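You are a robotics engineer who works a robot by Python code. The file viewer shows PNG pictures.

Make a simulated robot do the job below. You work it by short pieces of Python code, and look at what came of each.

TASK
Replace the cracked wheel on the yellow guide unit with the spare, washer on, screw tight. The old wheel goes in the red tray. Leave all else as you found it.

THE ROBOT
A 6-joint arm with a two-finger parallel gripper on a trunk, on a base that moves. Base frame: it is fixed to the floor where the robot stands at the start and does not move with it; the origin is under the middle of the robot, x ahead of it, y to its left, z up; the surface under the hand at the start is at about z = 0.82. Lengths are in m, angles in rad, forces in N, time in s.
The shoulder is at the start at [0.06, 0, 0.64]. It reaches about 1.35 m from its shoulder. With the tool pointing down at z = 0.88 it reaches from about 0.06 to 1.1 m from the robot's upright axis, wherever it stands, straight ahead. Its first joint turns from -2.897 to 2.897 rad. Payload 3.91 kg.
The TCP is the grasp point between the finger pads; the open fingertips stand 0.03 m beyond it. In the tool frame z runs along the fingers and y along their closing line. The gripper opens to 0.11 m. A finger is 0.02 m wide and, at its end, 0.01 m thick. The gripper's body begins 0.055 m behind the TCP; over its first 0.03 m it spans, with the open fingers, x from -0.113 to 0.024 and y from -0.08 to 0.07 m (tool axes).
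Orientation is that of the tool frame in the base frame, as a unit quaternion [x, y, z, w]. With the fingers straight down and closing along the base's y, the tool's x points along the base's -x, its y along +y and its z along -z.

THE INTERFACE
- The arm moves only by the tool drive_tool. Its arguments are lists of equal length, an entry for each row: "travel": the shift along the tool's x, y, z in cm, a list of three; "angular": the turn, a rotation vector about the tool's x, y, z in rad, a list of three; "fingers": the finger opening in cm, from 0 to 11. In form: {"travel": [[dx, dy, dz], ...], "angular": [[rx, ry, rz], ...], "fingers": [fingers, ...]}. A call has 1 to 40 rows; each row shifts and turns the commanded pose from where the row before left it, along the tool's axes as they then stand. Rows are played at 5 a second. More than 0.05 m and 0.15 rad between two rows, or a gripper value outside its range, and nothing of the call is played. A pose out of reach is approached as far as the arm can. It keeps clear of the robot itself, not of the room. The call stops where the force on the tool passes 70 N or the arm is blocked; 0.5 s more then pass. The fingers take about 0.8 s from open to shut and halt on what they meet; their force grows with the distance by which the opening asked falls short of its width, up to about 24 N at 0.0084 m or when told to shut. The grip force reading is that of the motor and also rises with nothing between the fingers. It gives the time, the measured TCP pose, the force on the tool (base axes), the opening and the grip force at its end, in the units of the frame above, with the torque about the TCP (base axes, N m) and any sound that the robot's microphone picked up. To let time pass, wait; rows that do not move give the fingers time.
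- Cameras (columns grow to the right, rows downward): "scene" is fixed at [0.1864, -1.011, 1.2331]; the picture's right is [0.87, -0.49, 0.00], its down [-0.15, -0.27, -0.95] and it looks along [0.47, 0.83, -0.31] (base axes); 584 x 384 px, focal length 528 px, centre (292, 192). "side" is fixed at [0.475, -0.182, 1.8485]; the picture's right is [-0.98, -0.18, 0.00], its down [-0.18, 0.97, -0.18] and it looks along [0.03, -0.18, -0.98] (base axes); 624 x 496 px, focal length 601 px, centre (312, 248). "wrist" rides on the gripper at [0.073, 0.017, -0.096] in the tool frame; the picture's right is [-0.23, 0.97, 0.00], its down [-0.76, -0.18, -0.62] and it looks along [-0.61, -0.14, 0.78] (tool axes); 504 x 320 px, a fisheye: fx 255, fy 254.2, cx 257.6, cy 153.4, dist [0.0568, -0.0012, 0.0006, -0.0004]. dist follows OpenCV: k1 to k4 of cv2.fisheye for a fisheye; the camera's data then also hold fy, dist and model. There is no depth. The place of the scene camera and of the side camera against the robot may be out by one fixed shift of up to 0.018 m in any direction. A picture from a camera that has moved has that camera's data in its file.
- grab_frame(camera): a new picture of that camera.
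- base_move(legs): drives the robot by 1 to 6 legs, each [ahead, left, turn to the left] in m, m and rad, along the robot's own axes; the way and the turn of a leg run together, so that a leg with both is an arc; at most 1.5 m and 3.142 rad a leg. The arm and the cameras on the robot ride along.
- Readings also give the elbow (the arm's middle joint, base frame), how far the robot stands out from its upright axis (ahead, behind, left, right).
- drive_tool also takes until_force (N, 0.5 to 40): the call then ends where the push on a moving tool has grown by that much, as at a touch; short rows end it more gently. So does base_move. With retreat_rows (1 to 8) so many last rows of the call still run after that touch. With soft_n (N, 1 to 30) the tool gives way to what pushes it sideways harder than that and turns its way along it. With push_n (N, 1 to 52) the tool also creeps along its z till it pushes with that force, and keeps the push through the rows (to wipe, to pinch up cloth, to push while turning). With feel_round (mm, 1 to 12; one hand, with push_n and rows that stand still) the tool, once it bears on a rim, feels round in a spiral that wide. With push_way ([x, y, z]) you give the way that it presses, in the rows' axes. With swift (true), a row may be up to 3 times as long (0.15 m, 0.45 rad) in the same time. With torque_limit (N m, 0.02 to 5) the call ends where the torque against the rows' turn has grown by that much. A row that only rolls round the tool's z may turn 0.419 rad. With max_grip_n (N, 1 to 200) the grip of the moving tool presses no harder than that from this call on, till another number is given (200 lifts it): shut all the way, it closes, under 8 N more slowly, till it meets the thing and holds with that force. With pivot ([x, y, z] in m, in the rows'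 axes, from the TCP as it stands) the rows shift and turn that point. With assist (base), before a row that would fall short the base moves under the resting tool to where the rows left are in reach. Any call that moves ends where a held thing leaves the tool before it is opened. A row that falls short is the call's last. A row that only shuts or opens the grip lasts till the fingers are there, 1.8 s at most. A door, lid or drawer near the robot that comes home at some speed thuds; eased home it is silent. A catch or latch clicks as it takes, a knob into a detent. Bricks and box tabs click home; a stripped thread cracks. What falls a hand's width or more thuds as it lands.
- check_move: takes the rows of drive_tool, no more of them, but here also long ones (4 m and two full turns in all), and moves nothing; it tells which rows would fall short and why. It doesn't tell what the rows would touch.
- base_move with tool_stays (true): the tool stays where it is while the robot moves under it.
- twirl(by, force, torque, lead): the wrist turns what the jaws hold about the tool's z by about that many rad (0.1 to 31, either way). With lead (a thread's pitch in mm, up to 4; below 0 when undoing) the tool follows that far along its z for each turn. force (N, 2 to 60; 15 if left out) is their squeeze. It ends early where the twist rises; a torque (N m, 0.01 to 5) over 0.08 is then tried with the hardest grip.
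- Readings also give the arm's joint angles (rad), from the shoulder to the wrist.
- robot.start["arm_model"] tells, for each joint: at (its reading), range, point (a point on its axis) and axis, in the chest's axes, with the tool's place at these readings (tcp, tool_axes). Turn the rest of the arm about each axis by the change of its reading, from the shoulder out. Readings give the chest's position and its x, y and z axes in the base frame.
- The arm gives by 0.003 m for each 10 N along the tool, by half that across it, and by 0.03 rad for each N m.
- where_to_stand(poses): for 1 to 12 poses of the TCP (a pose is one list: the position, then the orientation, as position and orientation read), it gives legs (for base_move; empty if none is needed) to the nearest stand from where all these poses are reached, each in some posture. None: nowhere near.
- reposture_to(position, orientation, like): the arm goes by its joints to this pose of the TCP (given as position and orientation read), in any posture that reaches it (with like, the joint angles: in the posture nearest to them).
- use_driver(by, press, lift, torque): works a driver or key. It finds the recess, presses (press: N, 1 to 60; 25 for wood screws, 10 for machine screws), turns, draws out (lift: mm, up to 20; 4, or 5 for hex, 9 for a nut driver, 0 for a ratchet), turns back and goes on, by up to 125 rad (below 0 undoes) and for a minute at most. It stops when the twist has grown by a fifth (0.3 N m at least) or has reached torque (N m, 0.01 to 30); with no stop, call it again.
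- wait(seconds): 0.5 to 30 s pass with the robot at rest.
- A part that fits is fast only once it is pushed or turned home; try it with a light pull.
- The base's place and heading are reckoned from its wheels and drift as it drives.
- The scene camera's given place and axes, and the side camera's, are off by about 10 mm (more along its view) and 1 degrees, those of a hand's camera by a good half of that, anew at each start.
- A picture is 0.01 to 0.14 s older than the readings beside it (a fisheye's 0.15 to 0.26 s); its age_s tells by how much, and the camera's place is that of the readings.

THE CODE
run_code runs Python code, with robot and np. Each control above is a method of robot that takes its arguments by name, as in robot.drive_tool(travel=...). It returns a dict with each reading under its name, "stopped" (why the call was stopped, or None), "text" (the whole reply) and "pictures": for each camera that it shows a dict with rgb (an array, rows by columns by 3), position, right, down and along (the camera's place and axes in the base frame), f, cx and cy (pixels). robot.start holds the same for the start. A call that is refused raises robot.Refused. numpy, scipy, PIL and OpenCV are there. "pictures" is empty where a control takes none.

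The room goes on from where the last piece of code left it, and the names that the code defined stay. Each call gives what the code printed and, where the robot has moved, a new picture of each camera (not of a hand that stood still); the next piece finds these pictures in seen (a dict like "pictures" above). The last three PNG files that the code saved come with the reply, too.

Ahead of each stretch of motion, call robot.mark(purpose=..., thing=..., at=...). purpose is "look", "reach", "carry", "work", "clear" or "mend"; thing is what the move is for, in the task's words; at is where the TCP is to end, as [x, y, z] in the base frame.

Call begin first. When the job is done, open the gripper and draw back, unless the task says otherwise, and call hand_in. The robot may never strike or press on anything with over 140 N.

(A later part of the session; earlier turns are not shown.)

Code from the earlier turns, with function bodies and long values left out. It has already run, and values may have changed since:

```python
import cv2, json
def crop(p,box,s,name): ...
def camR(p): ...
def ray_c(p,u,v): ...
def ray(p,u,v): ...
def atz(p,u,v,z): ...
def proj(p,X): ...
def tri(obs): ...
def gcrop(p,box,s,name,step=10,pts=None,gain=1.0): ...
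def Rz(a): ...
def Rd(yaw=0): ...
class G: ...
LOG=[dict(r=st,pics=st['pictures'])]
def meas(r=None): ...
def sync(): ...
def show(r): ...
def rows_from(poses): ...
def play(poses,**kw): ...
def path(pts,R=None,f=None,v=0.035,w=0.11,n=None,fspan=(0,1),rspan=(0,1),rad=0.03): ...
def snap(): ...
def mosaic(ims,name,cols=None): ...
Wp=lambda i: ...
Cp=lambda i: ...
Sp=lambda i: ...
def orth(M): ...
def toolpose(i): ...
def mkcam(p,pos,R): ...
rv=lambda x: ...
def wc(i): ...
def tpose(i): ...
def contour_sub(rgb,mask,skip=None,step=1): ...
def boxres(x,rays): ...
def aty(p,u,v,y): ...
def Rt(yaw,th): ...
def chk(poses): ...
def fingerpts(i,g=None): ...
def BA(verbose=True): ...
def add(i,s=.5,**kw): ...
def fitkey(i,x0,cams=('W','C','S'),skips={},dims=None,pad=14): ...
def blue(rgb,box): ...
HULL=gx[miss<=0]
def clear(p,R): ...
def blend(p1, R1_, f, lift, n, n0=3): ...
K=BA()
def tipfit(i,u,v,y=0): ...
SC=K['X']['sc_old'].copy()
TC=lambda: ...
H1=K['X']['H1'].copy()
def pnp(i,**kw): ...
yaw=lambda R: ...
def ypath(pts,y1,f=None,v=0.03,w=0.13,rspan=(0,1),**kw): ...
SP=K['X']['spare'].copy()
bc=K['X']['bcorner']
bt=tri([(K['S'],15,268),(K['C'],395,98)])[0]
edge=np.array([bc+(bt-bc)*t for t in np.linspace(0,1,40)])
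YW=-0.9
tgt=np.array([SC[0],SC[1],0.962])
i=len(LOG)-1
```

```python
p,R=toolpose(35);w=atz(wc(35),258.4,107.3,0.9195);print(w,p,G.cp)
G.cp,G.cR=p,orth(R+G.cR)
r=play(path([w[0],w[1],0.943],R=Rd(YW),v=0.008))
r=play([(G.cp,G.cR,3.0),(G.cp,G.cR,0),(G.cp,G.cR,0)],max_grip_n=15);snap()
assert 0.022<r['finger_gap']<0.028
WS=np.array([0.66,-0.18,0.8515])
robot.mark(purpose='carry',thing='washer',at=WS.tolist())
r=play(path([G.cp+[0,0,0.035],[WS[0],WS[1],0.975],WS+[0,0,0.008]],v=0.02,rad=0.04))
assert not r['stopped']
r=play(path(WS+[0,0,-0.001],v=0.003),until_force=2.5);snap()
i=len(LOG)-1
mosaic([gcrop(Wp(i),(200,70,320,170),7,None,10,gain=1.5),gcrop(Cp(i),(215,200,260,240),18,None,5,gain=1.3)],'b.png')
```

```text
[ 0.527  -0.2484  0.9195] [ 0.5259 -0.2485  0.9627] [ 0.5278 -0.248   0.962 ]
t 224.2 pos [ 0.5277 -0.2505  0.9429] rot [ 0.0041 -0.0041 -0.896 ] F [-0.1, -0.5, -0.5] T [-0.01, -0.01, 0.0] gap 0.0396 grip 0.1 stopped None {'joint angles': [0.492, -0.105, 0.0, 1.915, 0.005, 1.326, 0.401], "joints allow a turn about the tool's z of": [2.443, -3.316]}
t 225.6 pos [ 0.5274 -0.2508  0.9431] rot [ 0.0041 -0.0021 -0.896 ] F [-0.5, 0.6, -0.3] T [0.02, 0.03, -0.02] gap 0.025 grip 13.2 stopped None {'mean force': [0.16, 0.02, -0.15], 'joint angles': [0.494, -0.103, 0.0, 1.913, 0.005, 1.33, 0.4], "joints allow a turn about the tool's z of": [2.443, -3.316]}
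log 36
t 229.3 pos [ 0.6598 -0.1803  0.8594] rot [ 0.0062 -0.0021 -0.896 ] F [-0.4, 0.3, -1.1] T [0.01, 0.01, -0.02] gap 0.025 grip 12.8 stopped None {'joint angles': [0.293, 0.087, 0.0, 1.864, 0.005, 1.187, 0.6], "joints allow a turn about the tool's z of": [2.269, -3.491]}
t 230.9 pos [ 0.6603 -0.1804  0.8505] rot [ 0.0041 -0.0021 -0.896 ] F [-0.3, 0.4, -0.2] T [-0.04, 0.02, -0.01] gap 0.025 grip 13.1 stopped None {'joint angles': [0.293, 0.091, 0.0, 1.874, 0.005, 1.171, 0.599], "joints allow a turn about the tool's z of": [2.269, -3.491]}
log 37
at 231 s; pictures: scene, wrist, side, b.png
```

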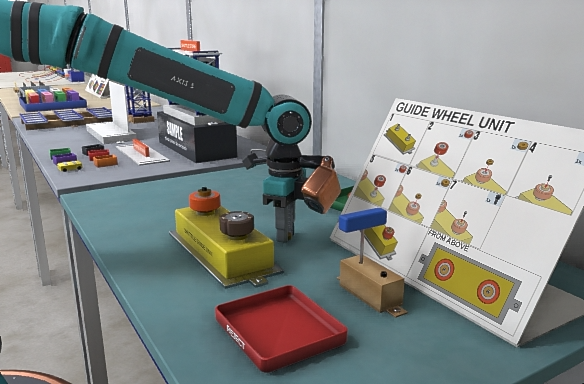

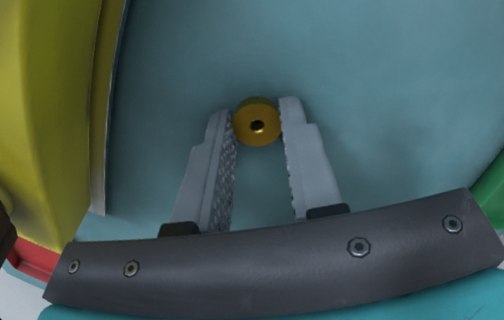

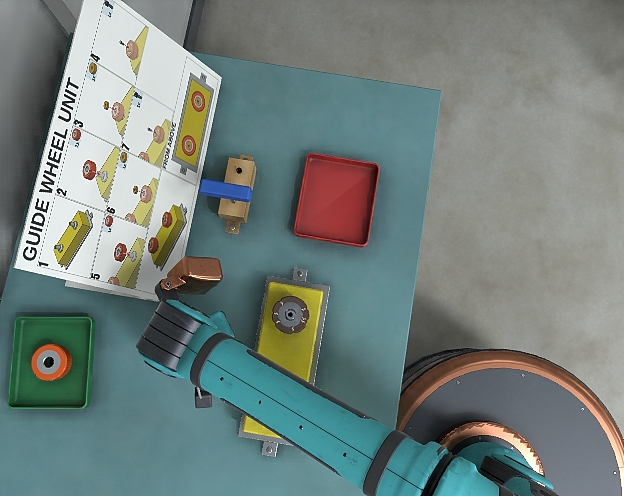

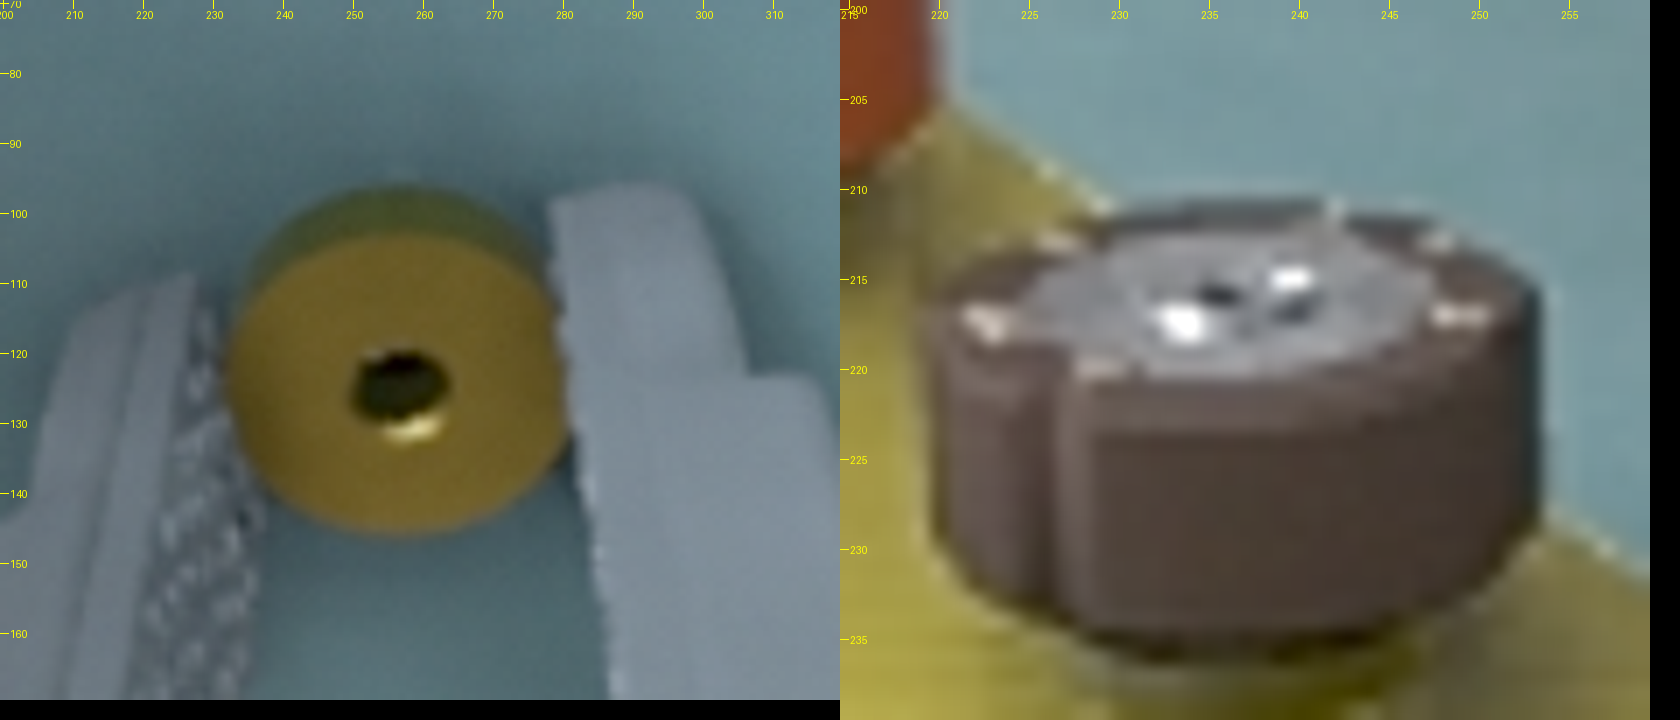

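```python
robot.mark(purpose='clear',thing='washer',at=(G.cp+[0,0,.1]).tolist())
r=play([(G.cp,G.cR,2.8),(G.cp,G.cR,3.8)])
robot.mark(purpose='reach',thing='cracked wheel',at=[SC[0],SC[1],0.921])
tgt=np.array([SC[0],SC[1],0.955])
r=play(path([G.cp+[0,0,0.125],tgt+[0.005,0.003,0.02],tgt],f=8.5,fspan=(0.1,.7),rad=0.05,v=0.03),max_grip_n=200);snap()
i=len(LOG)-1
mosaic([gcrop(Wp(i),(200,40,320,160),8,None,10,gain=1.3,pts=proj(wc(i),[[SC[0],SC[1],0.911]])),gcrop(Sp(i-1),(270,295,310,335),20,None,5,pts=proj(K['S'],[[SC[0],SC[1],0.911]]))],'b.png')
```

```text
t 231.7 pos [ 0.6603 -0.1805  0.8505] rot [ 0.0021  0.     -0.896 ] F [0.9, 0.4, 1.4] T [-0.02, 0.02, 0.02] gap 0.0382 grip 0.1 stopped None {'mean force': [0.21, 0.39, 0.92], 'joint angles': [0.293, 0.093, 0.0, 1.874, 0.003, 1.173, 0.599], "joints allow a turn about the tool's z of": [2.269, -3.491]}
t 234.4 pos [ 0.5272 -0.2491  0.9553] rot [ 0.0021  0.     -0.896 ] F [0.7, -0.6, 0.0] T [0.01, 0.0, 0.04] gap 0.0852 grip 0.1 stopped None {'joint angles': [0.49, -0.106, 0.0, 1.894, 0.003, 1.353, 0.405], "joints allow a turn about the tool's z of": [2.443, -3.316]}
log 38
at 234 s; pictures: scene, wrist, side, b.png
```

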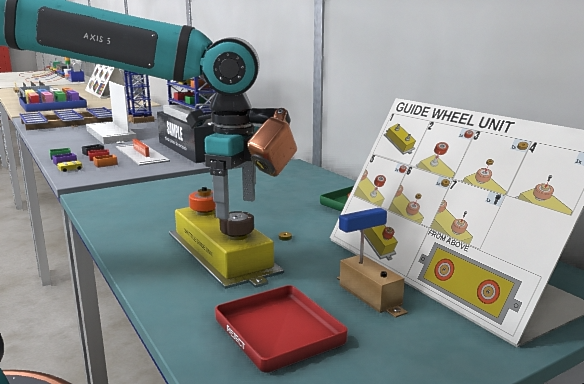

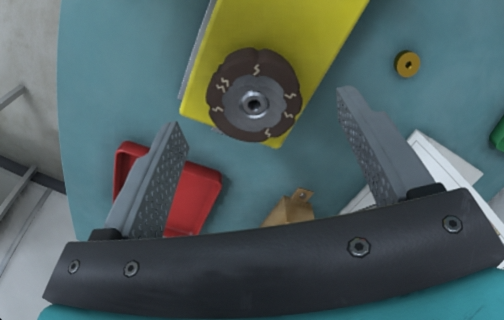

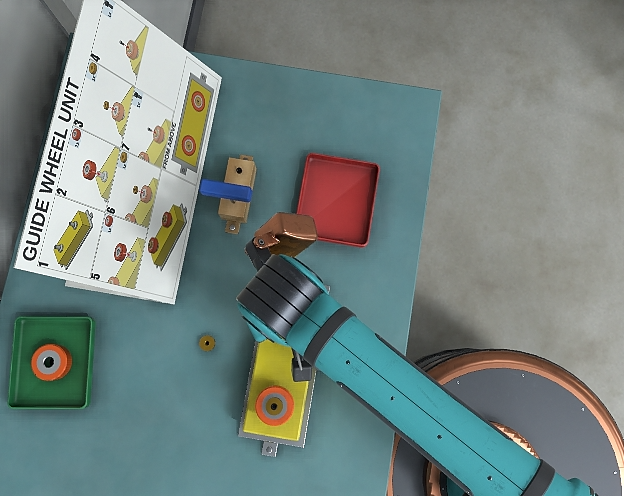

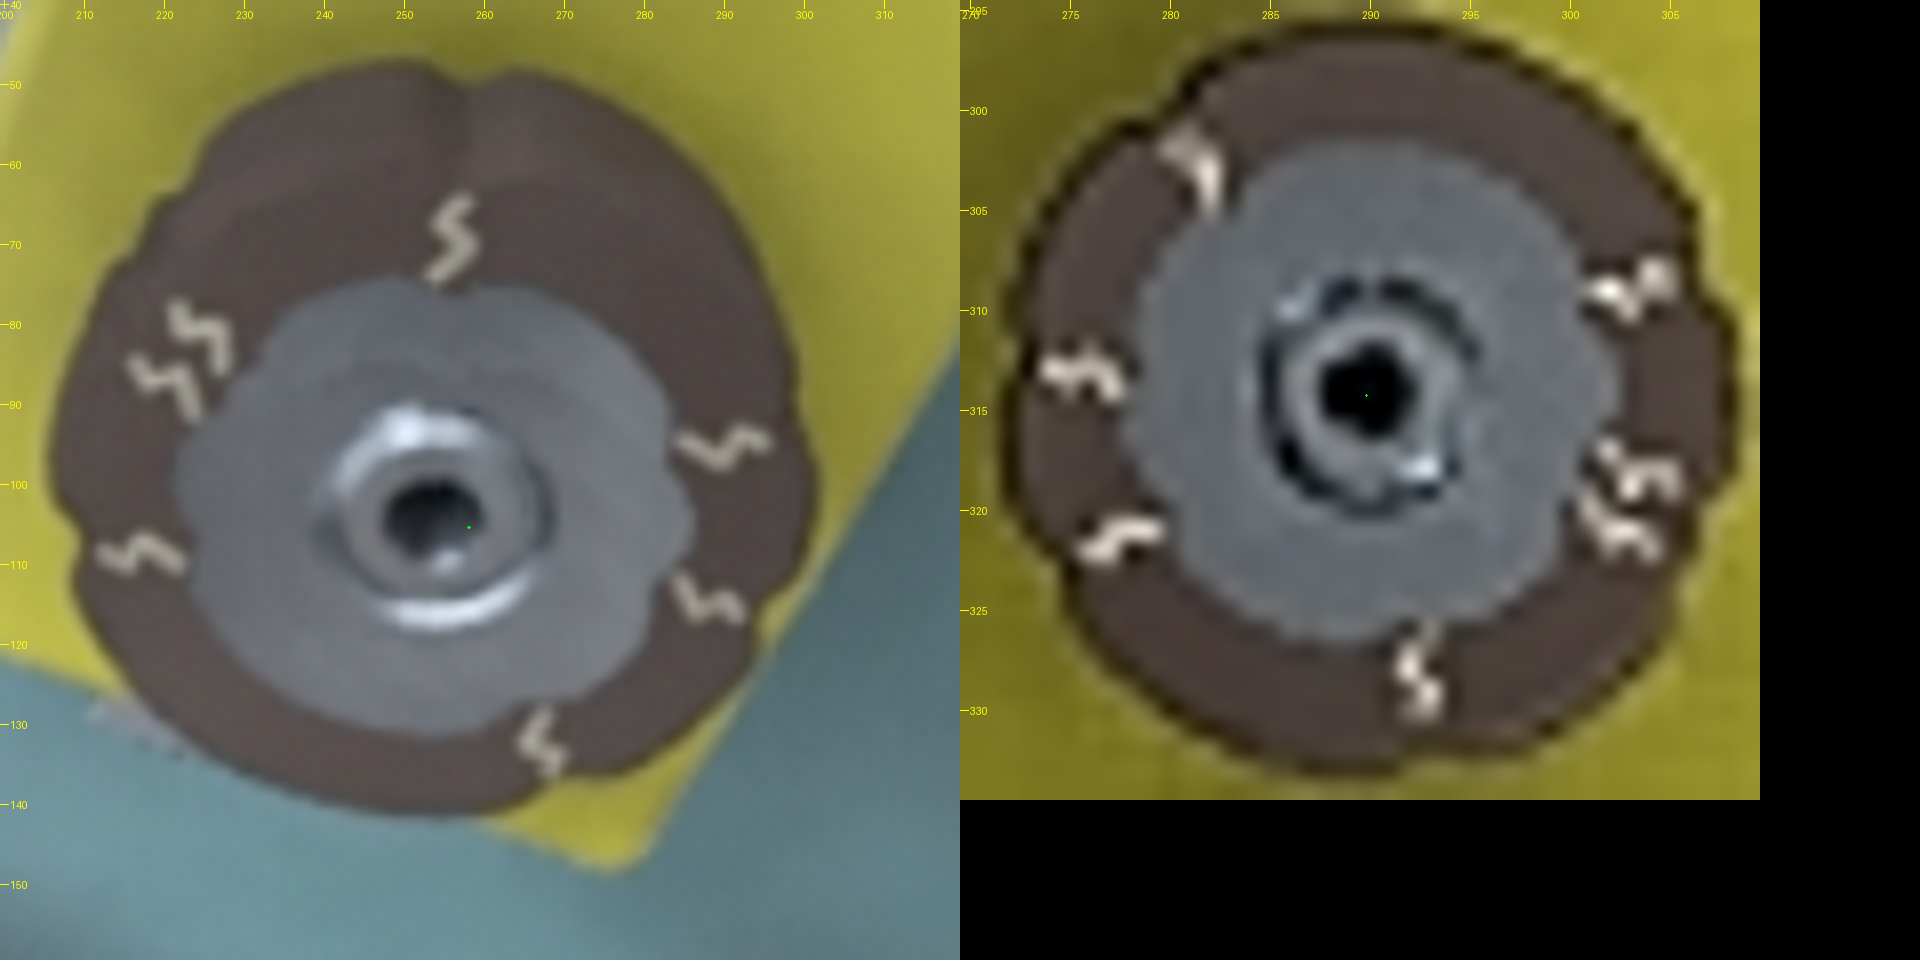

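```python
def rel(i,u,v,z):
    "world offset from the TCP's plumb line to what is seen at (u,v) at height z"
    p,R=tpose(i);X=atz(wc(i),u,v,z);return X-(p+R[:,2]*(z-p[2])/R[2,2])
d=rel(38,253.7,105,0.911);print(d)
r=play(path([G.cp+[d[0],d[1],-0.012],G.cp+[d[0],d[1],-0.033]],v=0.012));snap()
i=len(LOG)-1
gcrop(Wp(i),(200,80,320,190),8,'a.png',10,gain=1.3,pts=proj(TC(),[0,0,0.922-0.911]))
r=play([(G.cp,G.cR,7.0),(G.cp,G.cR,6.0),(G.cp,G.cR,0),(G.cp,G.cR,0)]);snap()
gcrop(Wp(-1),(200,80,320,190),8,'b.png',10,gain=1.3,pts=proj(TC(),[0,0,0.922-0.911]))
```

```text
[-0.0018 -0.0001  0.    ]
t 235.8 pos [ 0.5265 -0.2488  0.9202] rot [ 0.0021  0.     -0.896 ] F [0.4, -0.3, -0.8] T [0.02, -0.03, 0.0] gap 0.0852 grip 0.1 stopped None {'joint angles': [0.492, -0.099, 0.0, 1.948, 0.002, 1.292, 0.403], "joints allow a turn about the tool's z of": [2.618, -3.316]}
log 39
t 237.1 pos [ 0.526  -0.2492  0.9201] rot [ 0.0041 -0.0041 -0.8933] F [3.9, -0.9, 0.9] T [0.0, -0.1, -0.01] gap 0.0577 grip 24.1 stopped None {'mean force': [1.1, 0.25, 0.03], 'joint angles': [0.492, -0.101, 0.0, 1.951, 0.005, 1.285, 0.403], "joints allow a turn about the tool's z of": [2.618, -3.316]}
log 40
at 237 s; pictures: scene, wrist, side, a.png, b.png
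```

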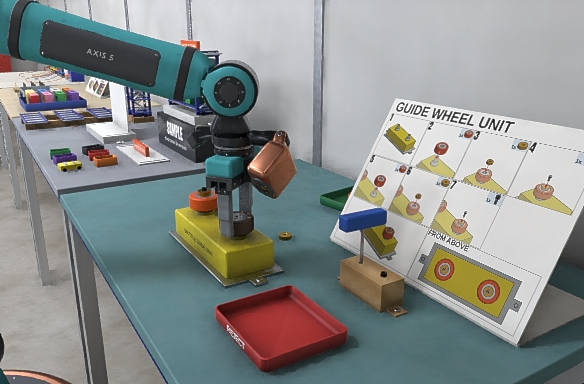

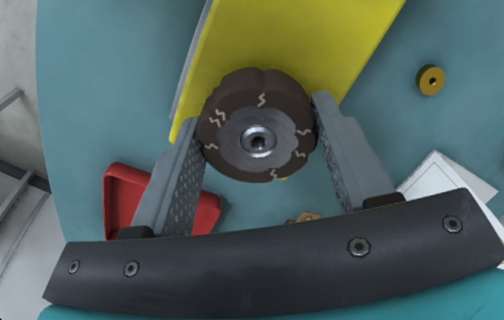

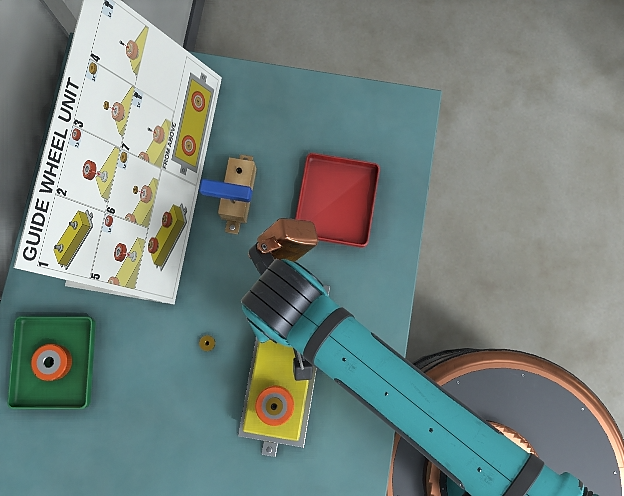

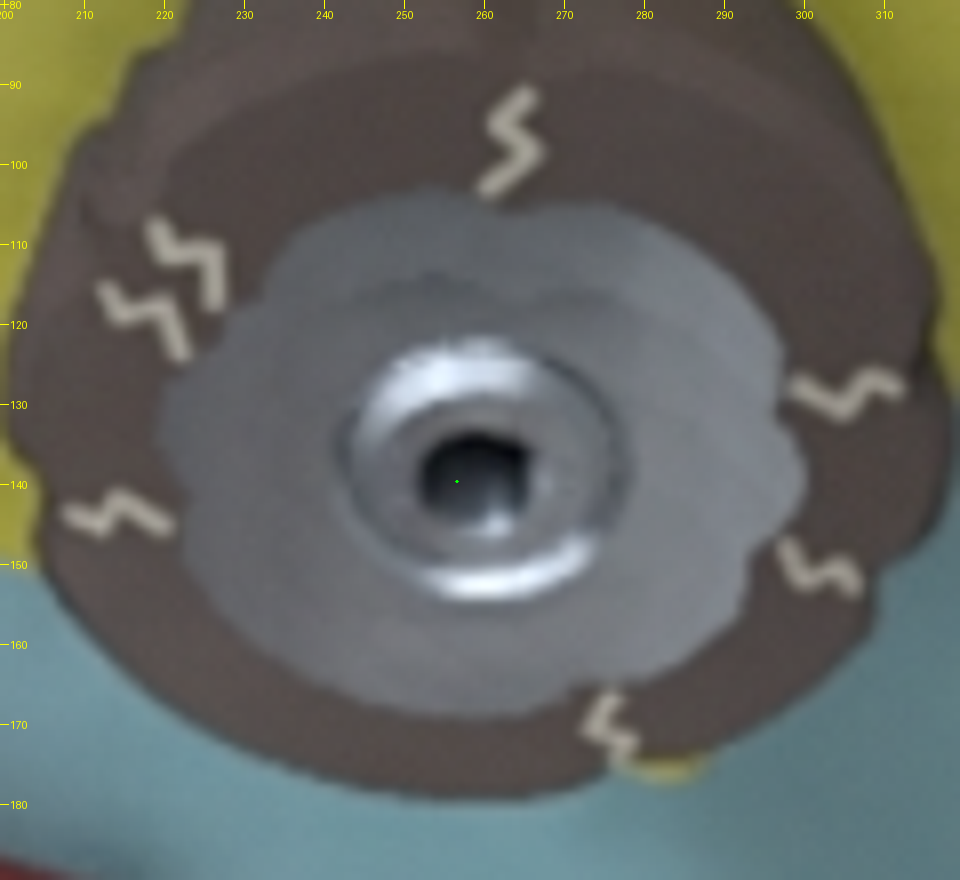

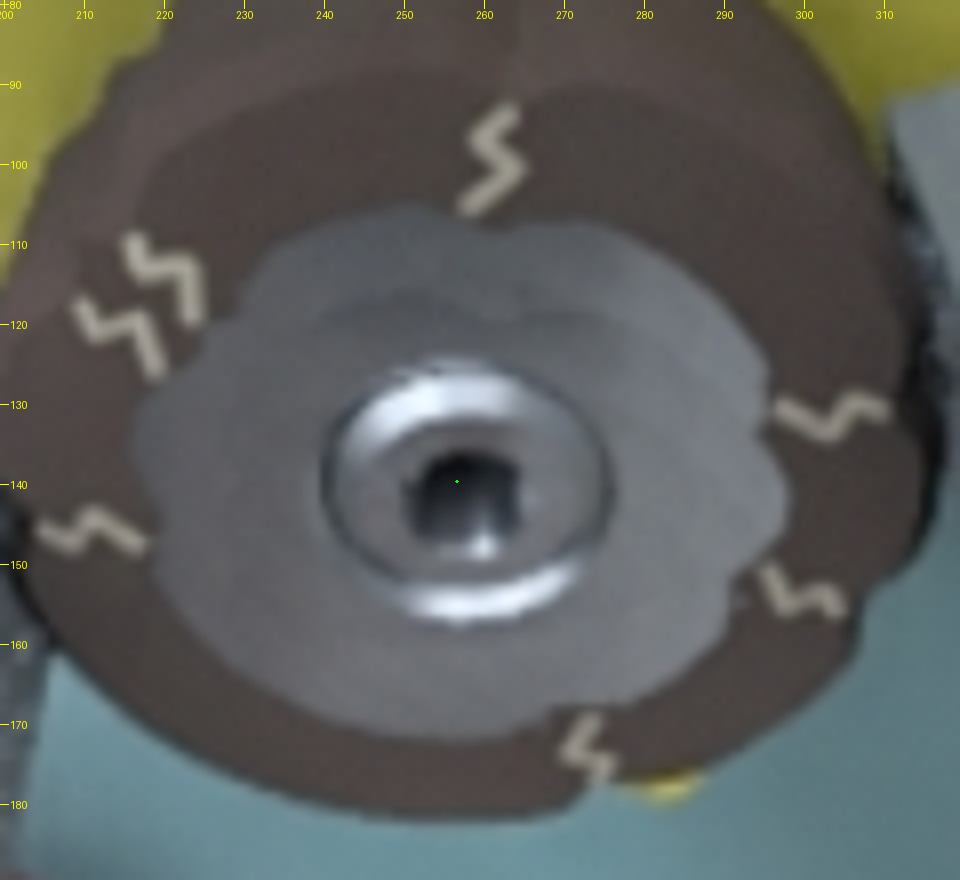

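```python
TR=np.array([0.488,-0.465,0.8555])
robot.mark(purpose='carry',thing='cracked wheel',at=TR.tolist())
r=play(path([G.cp+[0.0006,0,0.002],G.cp+[0.0006,0,0.034]],v=0.005,rad=.001),until_force=10);snap()
assert not r['stopped'] and r['finger_gap']>0.05
gcrop(Cp(-1),(205,175,270,245),12,'a.png',10,gain=1.3)
r=play(path([G.cp+[0,-0.003,0.012],[TR[0],TR[1],0.965],TR+[0,0,0.009]],v=0.022,rad=0.06))
assert not r['stopped']
r=play(path(TR+[0,0,-0.002],v=0.003),until_force=2.5);snap()
mosaic([gcrop(Cp(-1),(215,205,260,245),18,None,5,gain=1.3),gcrop(Sp(-1),(270,295,310,335),18,None,5)],'b.png')
```

```text
t 239.3 pos [ 0.5271 -0.2491  0.9557] rot [ 0.0041 -0.0041 -0.8933] F [-0.6, -0.2, -1.5] T [0.01, -0.02, 0.01] gap 0.0577 grip 24.3 stopped None {'joint angles': [0.492, -0.11, 0.0, 1.895, 0.003, 1.349, 0.401], "joints allow a turn about the tool's z of": [2.443, -3.316]}
log 41
t 243.2 pos [ 0.4885 -0.4648  0.8641] rot [-0.0021 -0.0021 -0.896 ] F [0.4, 0.4, -1.9] T [0.01, -0.01, -0.01] gap 0.0577 grip 23.9 stopped None {'joint angles': [0.827, 0.094, 0.0, 1.847, 0.0, 1.197, 0.07], "joints allow a turn about the tool's z of": [2.793, -2.967]}
t 244.8 pos [ 0.4876 -0.4654  0.8569] rot [-0.0021 -0.0021 -0.896 ] F [-0.2, 0.4, -1.4] T [0.03, 0.03, -0.01] gap 0.0577 grip 23.8 stopped stopped in row 6: the force on the tool changed by as much as was asked; the commanded pose now lies on the row's line, as far along as the tool got {'joint angles': [0.827, 0.099, 0.0, 1.854, 0.0, 1.185, 0.068], "joints allow a turn about the tool's z of": [2.793, -2.967], 'stopped in row 6': "the force on the tool changed by as much as was asked; the commanded pose now lies on the row's line, as far along as the tool got"}
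log 42
at 245 s; pictures: scene, wrist, side, a.png, b.png
```

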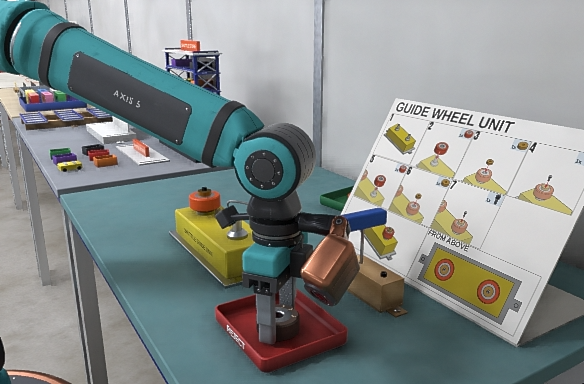

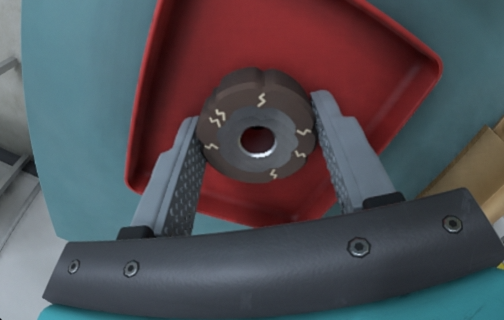

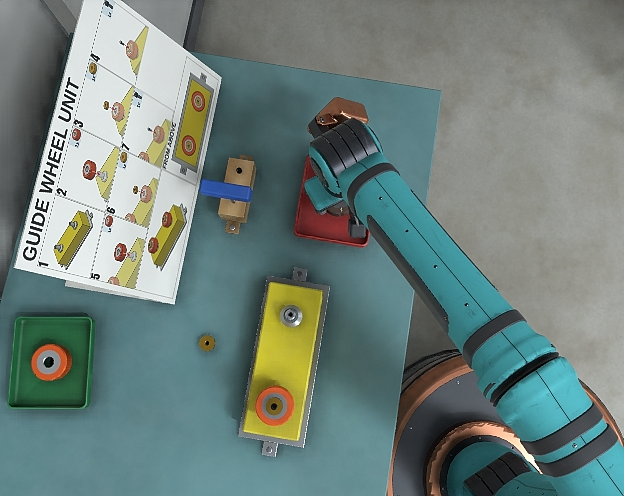

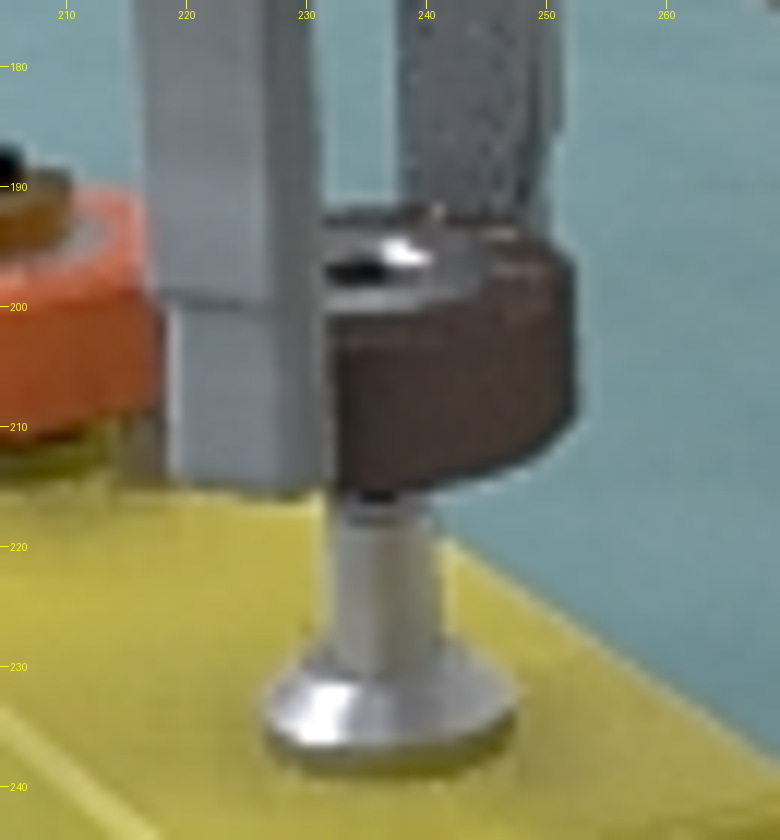

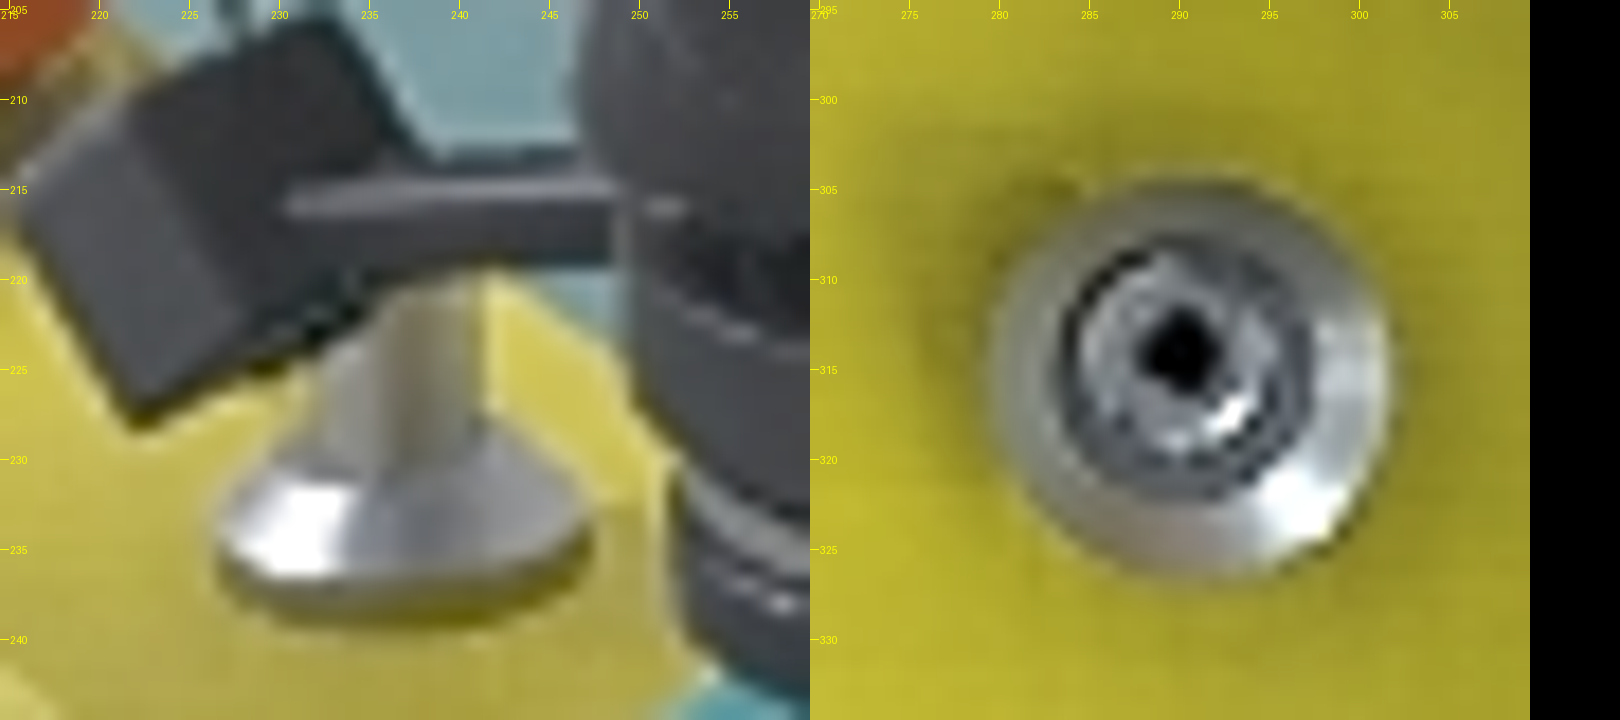

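```python
e1=(bt-bc);Lb=np.linalg.norm(e1);e1=e1/Lb;e2=K['X']['pt1']-K['X']['pt2'];e2-=e1*(e1@e2);e2/=np.linalg.norm(e2);e3=np.cross(e1,e2)
WR=np.array([[0.08*np.cos(a),0.08*np.sin(a),z] for a in np.linspace(0,6.28,16) for z in(-0.17,-0.21,-0.26)])
def boxd(X,c,h): return np.linalg.norm(np.maximum(np.abs(X-c)-h,0),axis=1).min()
def clr(ps,below=0.0):
    o=[]
    for p,R,f in ps:
        f=max(f,6 if below else 0)
        F=np.array([[sx*.01,sy*(f/200+.012),z] for sx in(-1,1) for sy in(-1,0,1) for z in(-.02,0,.031+below)])
        X=p+np.vstack([HULL,WR,F])@R.T
        o.append([boxd((X-bc)@np.array([e1,e2,e3]).T,[Lb/2,.21,0],[Lb/2,.21,.003]),boxd(X,[0.526,-0.18,0.87],[0.047,0.12,0.055]),boxd(X,H1+[0,0,.04],[.044,.015,.044])])
    print('board,unit,key',np.min(o,0));return np.min(o,0)
robot.mark(purpose='clear',thing='cracked wheel',at=(G.cp+[0,0,.12]).tolist())
G.cR=Rd(YW)
r=play([(G.cp,G.cR,6.2),(G.cp,G.cR,7.2)])
tgt=np.r_[SP[:2],0.895]
ps=path([G.cp+[0,0,0.135],[0.56,-0.26,1.0],[0.76,-0.07,0.985],tgt+[0,0.01,0.05],tgt],f=8.0,rad=0.07,v=0.04)
assert clr(ps).min()>0.015
robot.mark(purpose='reach',thing='spare wheel',at=[SP[0],SP[1],0.857])
r=play(ps);snap()
i=len(LOG)-1
gcrop(Wp(i),(190,30,330,160),7,'a.png',10,gain=1.2,pts=proj(wc(i),SP))
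```

```text
t 246.0 pos [ 0.4872 -0.4649  0.857 ] rot [ 0.      0.0021 -0.9005] F [0.9, -0.1, -1.1] T [0.0, -0.04, 0.01] gap 0.0719 grip 0.0 stopped None {'mean force': [0.19, -0.07, -0.04], 'joint angles': [0.827, 0.099, 0.0, 1.854, 0.0, 1.189, 0.07], "joints allow a turn about the tool's z of": [2.793, -2.967]}
board,unit,key [0.0155 0.0403 0.0729]
t 250.9 pos [ 0.9041 -0.0983  0.8952] rot [ 0.0021 -0.0021 -0.8951] F [-0.1, 0.0, -0.4] T [0.03, -0.01, 0.0] gap 0.0809 grip 0.0 stopped None {'joint angles': [0.115, 0.445, 0.0, 1.302, 0.0, 1.389, 0.78], "joints allow a turn about the tool's z of": [2.094, -3.665]}
log 43
at 251 s; pictures: scene, wrist, side, a.png
```

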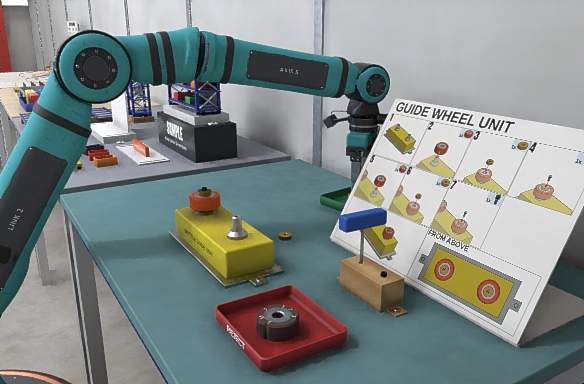

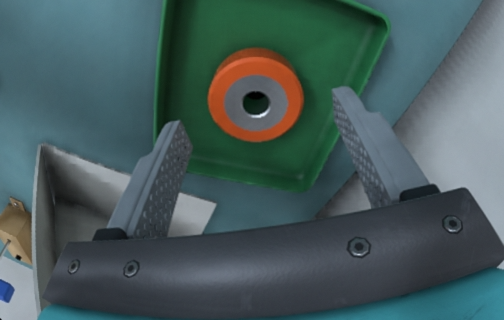

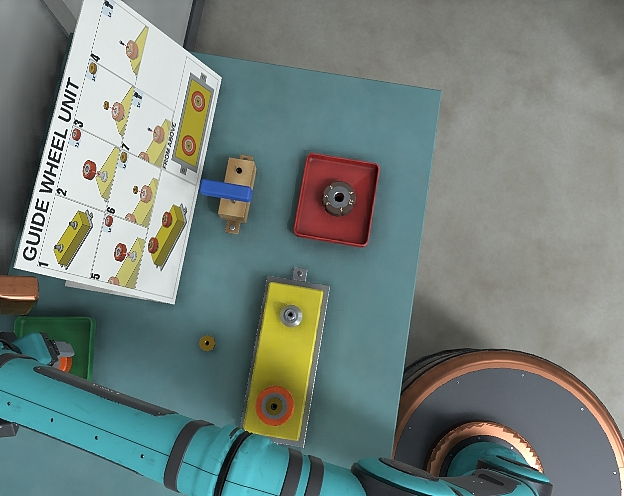

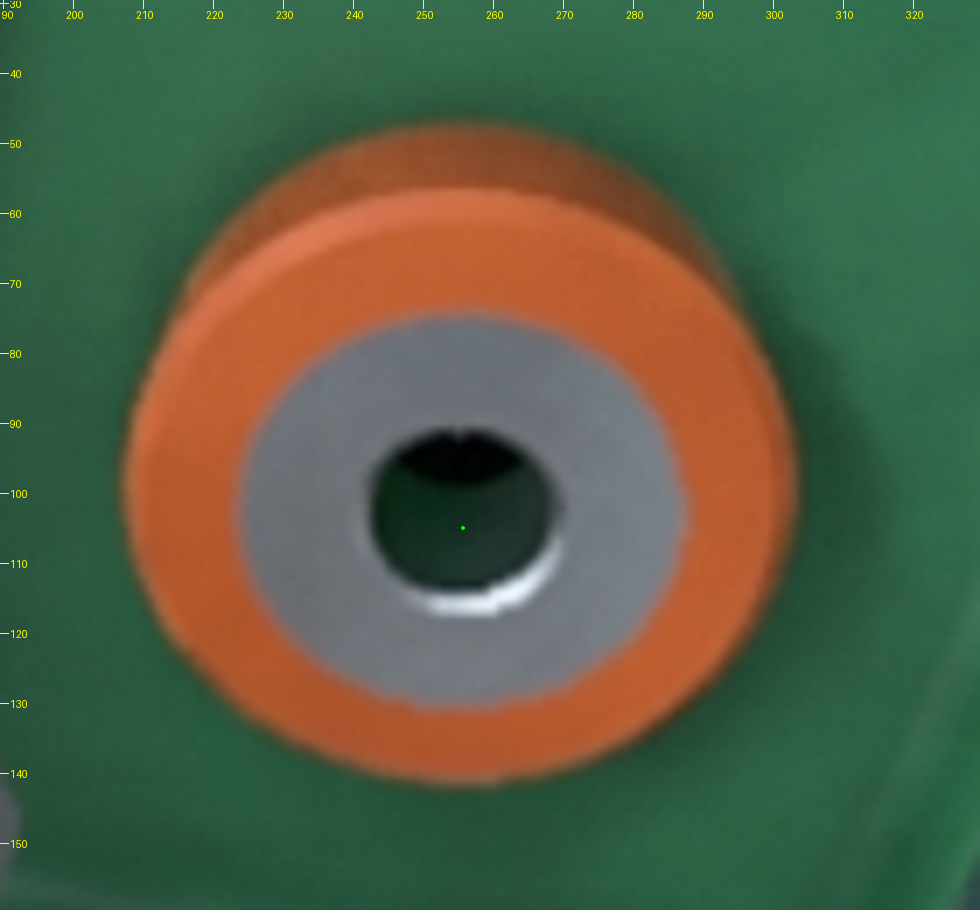

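```python
d=rel(43,255.7,104.3,0.8478);print(d)
r=play(path([G.cp+[d[0],d[1],-0.014],G.cp+[d[0],d[1],-0.036]],v=0.012))
r=play([(G.cp,G.cR,6.8),(G.cp,G.cR,6.0),(G.cp,G.cR,0),(G.cp,G.cR,0)]);snap()
assert 0.055<r['finger_gap']<0.062
gcrop(Wp(-1),(185,55,330,195),6,'a.png',10,gain=1.3,pts=proj(TC(),[0,0,0.011]))
robot.mark(purpose='carry',thing='spare wheel',at=[SC[0],SC[1],0.922])
tgt=np.array([0.5272,-0.2488,0.956])
ps=path([G.cp+[0,0.0,0.07],[0.76,-0.05,0.975],tgt+[0.012,0.01,0.022],tgt],v=0.024,rad=0.07)
assert clr(ps[:-6],0.005).min()>0.012
r=play(ps);snap()
i=len(LOG)-1
mosaic([gcrop(Wp(i),(160,0,440,200),4,None,20,gain=1.2),gcrop(Cp(i),(210,185,265,245),14,None,5,gain=1.3)],'b.png')
```

```text
[-0.0002 -0.0009  0.    ]
t 252.6 pos [ 0.9034 -0.0991  0.8607] rot [ 0.0021 -0.0041 -0.8951] F [0.1, 0.4, 1.1] T [0.0, -0.03, -0.02] gap 0.0809 grip 0.1 stopped None {'joint angles': [0.117, 0.452, 0.0, 1.353, 0.0, 1.328, 0.78], "joints allow a turn about the tool's z of": [2.094, -3.665]}
t 254.0 pos [ 0.9035 -0.099   0.8606] rot [ 0.     -0.0021 -0.8951] F [-0.1, -0.6, 1.4] T [-0.05, -0.04, 0.0] gap 0.0584 grip 24.0 stopped None {'mean force': [-0.38, -0.05, 0.23], 'joint angles': [0.117, 0.454, 0.0, 1.353, 0.002, 1.33, 0.78], "joints allow a turn about the tool's z of": [2.094, -3.665]}
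log 44
board,unit,key [0.0152 0.016  0.1409]
t 259.3 pos [ 0.5286 -0.2485  0.9566] rot [ 0.0021  0.     -0.8951] F [-0.5, -0.2, -1.2] T [0.02, 0.03, 0.0] gap 0.0584 grip 24.0 stopped None {'joint angles': [0.489, -0.106, 0.0, 1.89, 0.002, 1.354, 0.407], "joints allow a turn about the tool's z of": [2.443, -3.316]}
log 45
at 259 s; pictures: scene, wrist, side, a.png
```

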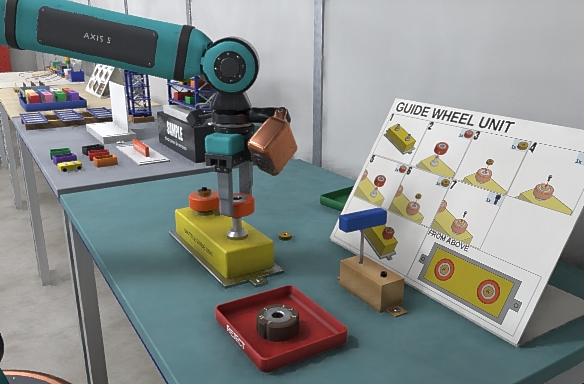

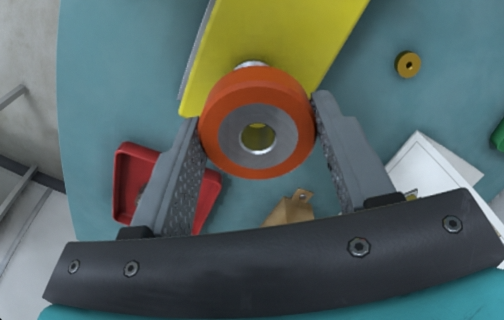

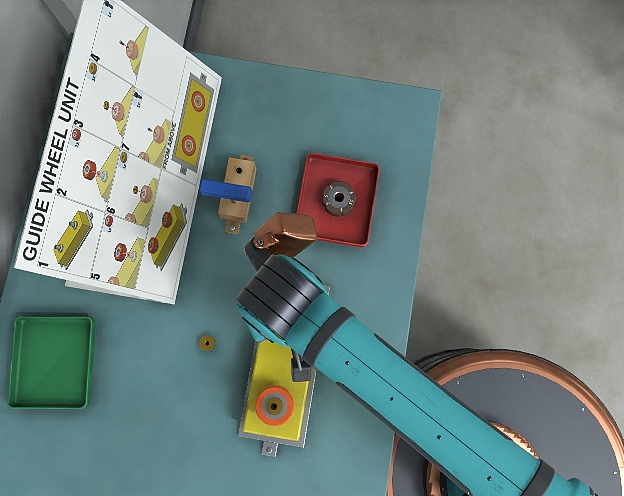

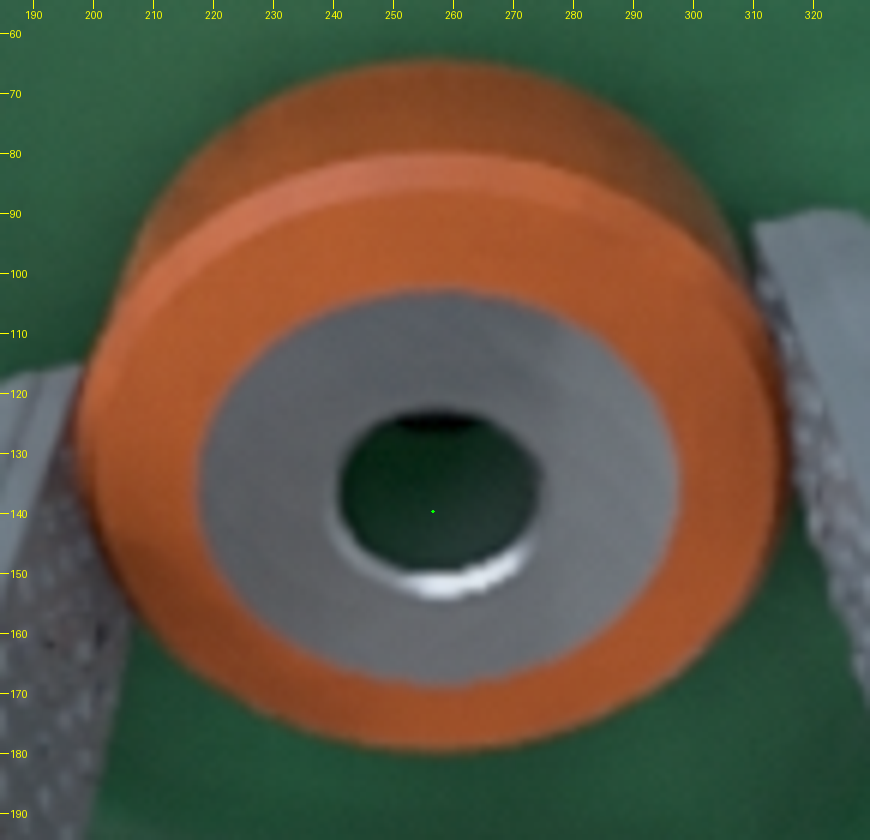

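```python
def track(i,j,uv,h=9,sr=12,guess=None):
    A=Wp(i)['rgb'].astype(np.float32);B=Wp(j)['rgb'].astype(np.float32);g=uv if guess is None else guess
    up=lambda I,c,r:cv2.resize(cv2.getRectSubPix(I,(2*r+1,2*r+1),tuple(map(float,c))),None,fx=8,fy=8,interpolation=cv2.INTER_CUBIC)
    m=cv2.matchTemplate(up(B,g,h+sr),up(A,uv,h),cv2.TM_CCOEFF_NORMED);_,sc,_,l=cv2.minMaxLoc(m)
    return np.array(g)+np.array(l)/8-sr,sc
AX=np.array([SC[0],SC[1],0.911]);K['X']['ax']=AX
wsh,e=tri([(K['S'],206.8,343),(K['C'],285.5,235)]);print('washer',wsh,e)
gcrop(Wp(38),(160,0,440,215),5,'a.png',20,pts=proj(wc(38),[wsh,K['X']['btab'],K['X']['bcorner']]))
i=45
mosaic([gcrop(Cp(41),(210,185,265,245),14,None,5,gain=1.3),gcrop(Cp(i),(210,185,265,245),14,None,5,gain=1.3)],'b.png')
for uv in [(408.8,66.5),(181,114),(302,194.5),(276,146),(417,131)]: print(uv,track(38,45,uv),track(38,41,uv))
mosaic([gcrop(Sp(45),(192,328,222,358),20,None,5),gcrop(Cp(45),(270,220,300,250),20,None,5,gain=1.3)],'c.png')
```

```text
washer [ 0.6609 -0.1794  0.8246] [0.0011778927097258576, 0.0011778927097260963]
(408.8, 66.5) (array([409.3  ,  66.875]), 0.9857341647148132) (array([413.925,  67.625]), 0.9803675413131714)
(181, 114) (array([180.   , 114.625]), 0.9662774801254272) (array([182.625, 115.625]), 0.9233241081237793)
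(302, 194.5) (array([302.125, 195.25 ]), 0.9531956911087036) (array([304.75 , 196.625]), 0.9287205934524536)
(276, 146) (array([264.   , 151.625]), 0.2208176702260971) (array([264.875, 154.375]), 0.22054128348827362)
(417, 131) (array([417.5  , 131.625]), 0.9965400099754333) (array([421.   , 132.875]), 0.9958001971244812)
at 259 s; pictures: a.png, b.png, c.png
```

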